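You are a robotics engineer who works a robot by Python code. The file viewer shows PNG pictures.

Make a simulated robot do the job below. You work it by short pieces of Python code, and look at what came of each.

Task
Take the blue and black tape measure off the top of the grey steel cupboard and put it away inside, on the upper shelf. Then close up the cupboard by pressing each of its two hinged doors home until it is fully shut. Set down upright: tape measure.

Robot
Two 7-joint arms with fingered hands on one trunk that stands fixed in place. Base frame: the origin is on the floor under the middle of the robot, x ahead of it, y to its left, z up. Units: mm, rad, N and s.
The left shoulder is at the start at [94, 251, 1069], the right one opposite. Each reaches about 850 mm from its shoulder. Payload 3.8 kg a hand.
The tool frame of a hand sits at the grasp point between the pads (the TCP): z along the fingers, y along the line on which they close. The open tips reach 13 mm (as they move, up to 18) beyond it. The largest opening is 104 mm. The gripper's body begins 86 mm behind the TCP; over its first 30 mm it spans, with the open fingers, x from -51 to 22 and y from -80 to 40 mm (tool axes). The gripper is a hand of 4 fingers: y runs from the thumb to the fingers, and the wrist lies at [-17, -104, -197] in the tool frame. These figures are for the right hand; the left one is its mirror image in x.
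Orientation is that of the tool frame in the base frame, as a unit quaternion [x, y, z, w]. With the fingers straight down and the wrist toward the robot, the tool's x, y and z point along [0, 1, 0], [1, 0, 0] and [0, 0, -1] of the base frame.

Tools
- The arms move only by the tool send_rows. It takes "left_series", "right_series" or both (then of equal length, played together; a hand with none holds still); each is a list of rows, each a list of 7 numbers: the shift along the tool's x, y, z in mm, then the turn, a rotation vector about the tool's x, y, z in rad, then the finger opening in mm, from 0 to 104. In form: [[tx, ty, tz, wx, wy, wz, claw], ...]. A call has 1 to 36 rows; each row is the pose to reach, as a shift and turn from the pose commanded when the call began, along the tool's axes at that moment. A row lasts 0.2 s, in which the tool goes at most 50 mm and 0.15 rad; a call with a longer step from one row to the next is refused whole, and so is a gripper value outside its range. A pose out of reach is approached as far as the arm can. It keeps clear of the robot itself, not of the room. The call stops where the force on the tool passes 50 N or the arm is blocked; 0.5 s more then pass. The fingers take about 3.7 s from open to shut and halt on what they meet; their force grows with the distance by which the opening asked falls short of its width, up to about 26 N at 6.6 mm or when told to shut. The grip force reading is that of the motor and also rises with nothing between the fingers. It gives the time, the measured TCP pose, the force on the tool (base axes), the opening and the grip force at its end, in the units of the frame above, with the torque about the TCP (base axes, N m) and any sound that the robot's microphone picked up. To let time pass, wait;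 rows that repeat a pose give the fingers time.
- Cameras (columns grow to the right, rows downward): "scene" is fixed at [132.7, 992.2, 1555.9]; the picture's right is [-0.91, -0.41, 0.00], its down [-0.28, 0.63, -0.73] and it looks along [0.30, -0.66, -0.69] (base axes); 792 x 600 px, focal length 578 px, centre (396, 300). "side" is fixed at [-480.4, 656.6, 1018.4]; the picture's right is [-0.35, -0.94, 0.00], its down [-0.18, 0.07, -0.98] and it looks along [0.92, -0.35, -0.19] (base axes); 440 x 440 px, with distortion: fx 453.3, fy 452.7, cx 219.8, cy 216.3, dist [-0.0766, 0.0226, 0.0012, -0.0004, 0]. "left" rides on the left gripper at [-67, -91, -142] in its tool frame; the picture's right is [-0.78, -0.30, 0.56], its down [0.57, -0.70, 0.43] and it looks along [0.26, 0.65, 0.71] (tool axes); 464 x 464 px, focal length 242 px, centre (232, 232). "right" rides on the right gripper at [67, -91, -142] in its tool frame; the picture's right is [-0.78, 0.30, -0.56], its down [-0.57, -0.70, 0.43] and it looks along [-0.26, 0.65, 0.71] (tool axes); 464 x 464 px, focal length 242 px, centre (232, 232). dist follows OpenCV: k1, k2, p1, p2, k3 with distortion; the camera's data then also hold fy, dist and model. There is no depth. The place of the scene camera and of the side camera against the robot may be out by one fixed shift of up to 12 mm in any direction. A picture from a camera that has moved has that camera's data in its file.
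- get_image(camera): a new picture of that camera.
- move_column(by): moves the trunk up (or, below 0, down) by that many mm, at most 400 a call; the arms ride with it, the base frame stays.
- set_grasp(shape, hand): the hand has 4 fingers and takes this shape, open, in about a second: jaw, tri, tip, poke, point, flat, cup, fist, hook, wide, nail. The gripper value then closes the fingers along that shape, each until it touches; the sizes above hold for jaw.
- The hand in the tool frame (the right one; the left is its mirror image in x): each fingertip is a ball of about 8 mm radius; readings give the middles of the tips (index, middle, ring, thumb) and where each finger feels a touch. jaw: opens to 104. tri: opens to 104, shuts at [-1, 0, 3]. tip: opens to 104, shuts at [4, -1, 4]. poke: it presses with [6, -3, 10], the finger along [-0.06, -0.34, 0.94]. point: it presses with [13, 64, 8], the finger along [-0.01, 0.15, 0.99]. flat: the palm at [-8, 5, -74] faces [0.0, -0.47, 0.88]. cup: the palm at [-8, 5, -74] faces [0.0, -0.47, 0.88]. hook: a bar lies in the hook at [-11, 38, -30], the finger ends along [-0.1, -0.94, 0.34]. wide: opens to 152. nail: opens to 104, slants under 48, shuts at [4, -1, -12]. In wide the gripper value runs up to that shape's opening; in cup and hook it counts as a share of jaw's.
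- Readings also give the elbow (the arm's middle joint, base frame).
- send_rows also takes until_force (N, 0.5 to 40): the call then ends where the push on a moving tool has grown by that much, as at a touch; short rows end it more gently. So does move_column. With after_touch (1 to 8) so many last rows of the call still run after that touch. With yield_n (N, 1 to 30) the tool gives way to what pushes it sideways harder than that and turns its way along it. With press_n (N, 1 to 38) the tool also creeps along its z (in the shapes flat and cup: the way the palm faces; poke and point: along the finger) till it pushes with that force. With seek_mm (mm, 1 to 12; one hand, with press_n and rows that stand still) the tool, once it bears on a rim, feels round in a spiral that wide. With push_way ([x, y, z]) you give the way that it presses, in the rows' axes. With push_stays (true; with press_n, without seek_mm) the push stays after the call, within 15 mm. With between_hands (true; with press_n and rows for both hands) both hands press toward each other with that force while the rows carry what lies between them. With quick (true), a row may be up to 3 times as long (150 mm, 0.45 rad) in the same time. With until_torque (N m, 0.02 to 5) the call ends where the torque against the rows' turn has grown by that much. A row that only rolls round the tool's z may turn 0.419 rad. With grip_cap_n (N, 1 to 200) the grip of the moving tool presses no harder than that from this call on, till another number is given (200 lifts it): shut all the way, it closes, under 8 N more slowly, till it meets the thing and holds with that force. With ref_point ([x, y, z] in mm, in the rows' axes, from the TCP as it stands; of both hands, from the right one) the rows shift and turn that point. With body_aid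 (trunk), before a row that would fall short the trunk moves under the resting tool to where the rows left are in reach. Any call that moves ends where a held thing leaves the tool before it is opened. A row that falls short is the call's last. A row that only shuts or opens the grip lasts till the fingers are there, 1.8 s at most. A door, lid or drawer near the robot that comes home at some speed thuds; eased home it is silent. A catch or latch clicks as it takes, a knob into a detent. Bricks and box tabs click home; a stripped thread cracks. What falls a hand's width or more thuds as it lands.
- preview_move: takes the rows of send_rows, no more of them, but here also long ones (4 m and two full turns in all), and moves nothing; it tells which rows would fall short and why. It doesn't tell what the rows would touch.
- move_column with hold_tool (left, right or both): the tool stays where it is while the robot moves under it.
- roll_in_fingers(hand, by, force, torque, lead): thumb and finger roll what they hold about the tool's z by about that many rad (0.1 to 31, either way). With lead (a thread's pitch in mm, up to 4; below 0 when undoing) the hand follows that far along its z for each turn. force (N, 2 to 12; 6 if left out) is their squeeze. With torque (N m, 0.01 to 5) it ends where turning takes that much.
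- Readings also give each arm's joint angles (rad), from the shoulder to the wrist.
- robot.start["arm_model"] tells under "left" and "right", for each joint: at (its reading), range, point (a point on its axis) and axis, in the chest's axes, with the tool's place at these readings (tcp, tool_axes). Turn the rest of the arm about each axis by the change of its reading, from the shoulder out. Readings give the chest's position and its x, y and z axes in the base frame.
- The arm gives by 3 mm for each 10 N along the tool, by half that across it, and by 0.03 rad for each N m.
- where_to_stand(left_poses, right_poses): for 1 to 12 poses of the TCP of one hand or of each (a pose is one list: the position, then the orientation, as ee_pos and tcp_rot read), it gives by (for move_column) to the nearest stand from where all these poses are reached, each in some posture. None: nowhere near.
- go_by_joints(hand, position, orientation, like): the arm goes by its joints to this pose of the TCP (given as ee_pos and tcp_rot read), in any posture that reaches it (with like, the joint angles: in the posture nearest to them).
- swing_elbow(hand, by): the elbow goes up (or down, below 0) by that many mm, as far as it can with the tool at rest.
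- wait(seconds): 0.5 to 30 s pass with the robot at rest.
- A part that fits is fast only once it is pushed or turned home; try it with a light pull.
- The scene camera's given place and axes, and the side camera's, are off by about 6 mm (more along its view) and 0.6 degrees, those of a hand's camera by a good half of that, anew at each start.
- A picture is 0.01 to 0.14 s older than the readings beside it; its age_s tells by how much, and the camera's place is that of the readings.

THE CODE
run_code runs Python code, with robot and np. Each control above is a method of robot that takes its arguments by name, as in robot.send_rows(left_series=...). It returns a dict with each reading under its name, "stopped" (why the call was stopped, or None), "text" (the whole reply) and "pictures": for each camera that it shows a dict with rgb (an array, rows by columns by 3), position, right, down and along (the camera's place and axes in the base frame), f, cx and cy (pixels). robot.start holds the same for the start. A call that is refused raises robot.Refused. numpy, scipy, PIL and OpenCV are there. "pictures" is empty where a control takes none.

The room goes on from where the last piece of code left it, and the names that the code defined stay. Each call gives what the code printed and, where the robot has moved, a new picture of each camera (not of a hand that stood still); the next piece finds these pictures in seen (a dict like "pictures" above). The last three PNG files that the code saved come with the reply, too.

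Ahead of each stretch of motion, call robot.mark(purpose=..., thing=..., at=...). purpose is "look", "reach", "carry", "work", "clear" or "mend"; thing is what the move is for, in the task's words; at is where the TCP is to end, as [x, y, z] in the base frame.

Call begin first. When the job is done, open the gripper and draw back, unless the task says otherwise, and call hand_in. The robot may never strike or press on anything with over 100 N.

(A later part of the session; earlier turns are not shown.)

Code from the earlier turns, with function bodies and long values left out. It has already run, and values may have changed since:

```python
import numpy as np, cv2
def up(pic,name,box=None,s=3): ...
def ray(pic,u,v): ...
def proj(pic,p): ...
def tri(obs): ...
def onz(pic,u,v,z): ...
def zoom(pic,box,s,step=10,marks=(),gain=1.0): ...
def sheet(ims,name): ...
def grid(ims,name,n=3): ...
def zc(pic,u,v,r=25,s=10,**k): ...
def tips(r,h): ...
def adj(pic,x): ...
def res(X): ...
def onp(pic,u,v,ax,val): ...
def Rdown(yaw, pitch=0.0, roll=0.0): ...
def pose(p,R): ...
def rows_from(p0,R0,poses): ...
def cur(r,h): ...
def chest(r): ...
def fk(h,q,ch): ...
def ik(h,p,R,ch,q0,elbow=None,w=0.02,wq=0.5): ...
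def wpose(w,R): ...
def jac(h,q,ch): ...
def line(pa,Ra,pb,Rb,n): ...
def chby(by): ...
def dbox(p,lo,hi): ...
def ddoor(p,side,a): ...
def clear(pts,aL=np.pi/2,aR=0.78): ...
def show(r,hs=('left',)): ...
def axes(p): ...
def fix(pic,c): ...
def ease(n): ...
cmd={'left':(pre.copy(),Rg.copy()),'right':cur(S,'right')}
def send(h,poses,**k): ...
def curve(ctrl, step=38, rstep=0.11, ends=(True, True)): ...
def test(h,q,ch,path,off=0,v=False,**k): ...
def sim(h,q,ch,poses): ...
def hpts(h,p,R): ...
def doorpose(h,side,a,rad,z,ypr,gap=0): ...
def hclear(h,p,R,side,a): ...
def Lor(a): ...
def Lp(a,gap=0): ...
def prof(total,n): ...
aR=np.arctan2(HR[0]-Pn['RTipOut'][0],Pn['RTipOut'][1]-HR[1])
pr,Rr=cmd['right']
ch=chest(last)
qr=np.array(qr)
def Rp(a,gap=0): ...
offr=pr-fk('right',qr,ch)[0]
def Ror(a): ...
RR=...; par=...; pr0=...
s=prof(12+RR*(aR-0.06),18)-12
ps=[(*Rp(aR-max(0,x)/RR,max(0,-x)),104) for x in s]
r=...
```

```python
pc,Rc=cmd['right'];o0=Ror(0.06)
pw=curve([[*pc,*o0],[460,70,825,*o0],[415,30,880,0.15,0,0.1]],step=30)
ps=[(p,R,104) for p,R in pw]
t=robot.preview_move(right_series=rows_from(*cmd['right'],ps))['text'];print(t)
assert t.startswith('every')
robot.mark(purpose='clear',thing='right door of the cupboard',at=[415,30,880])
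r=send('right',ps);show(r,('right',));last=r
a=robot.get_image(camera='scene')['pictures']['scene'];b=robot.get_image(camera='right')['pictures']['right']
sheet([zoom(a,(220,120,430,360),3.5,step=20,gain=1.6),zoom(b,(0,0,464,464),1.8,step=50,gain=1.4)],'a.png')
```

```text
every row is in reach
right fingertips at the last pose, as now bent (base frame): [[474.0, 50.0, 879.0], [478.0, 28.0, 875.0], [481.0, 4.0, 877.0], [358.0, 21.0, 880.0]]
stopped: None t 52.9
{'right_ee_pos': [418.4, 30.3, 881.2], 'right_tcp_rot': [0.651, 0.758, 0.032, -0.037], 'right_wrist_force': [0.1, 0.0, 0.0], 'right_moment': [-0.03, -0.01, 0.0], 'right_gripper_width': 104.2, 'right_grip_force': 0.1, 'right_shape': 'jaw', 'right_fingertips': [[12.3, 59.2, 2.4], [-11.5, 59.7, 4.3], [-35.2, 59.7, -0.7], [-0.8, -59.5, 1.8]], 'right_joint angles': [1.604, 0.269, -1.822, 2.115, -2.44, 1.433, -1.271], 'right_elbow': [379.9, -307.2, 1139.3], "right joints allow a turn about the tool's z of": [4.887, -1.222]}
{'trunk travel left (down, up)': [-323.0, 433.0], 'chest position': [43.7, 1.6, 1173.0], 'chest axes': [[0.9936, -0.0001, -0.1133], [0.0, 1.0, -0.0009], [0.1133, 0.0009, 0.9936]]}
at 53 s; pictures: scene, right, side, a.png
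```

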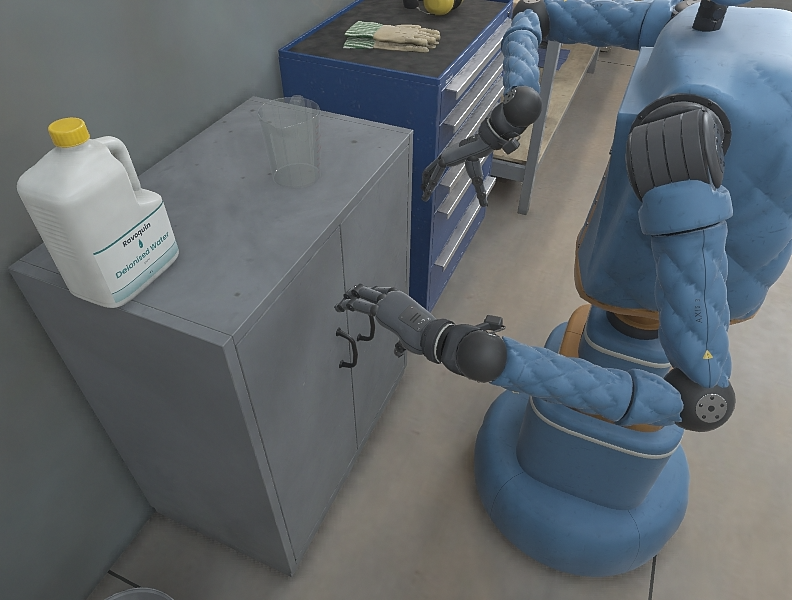

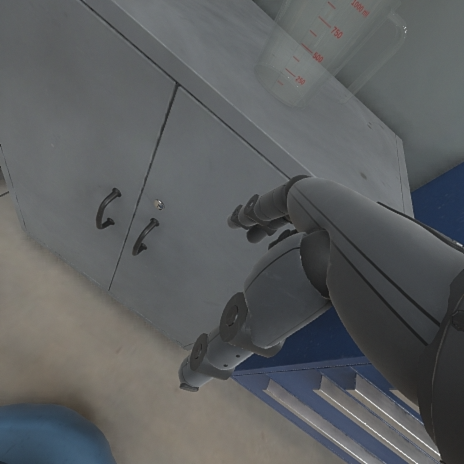

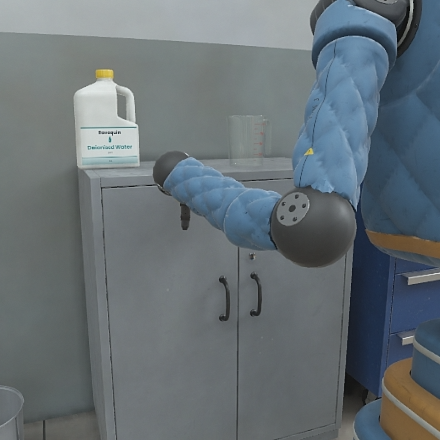

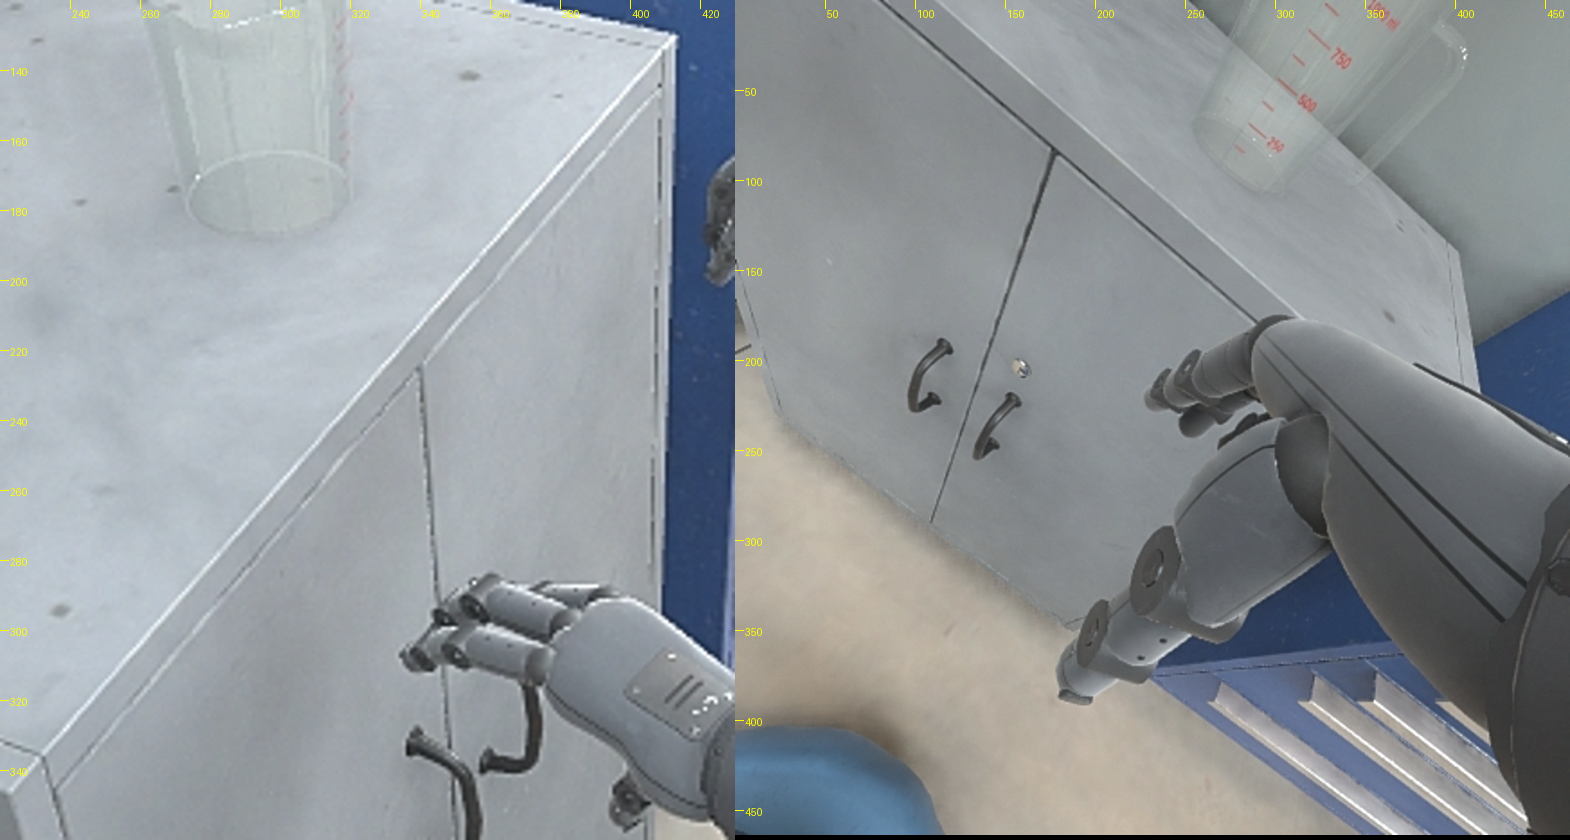

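Request:
hand_in()

```text
Handed in.
```

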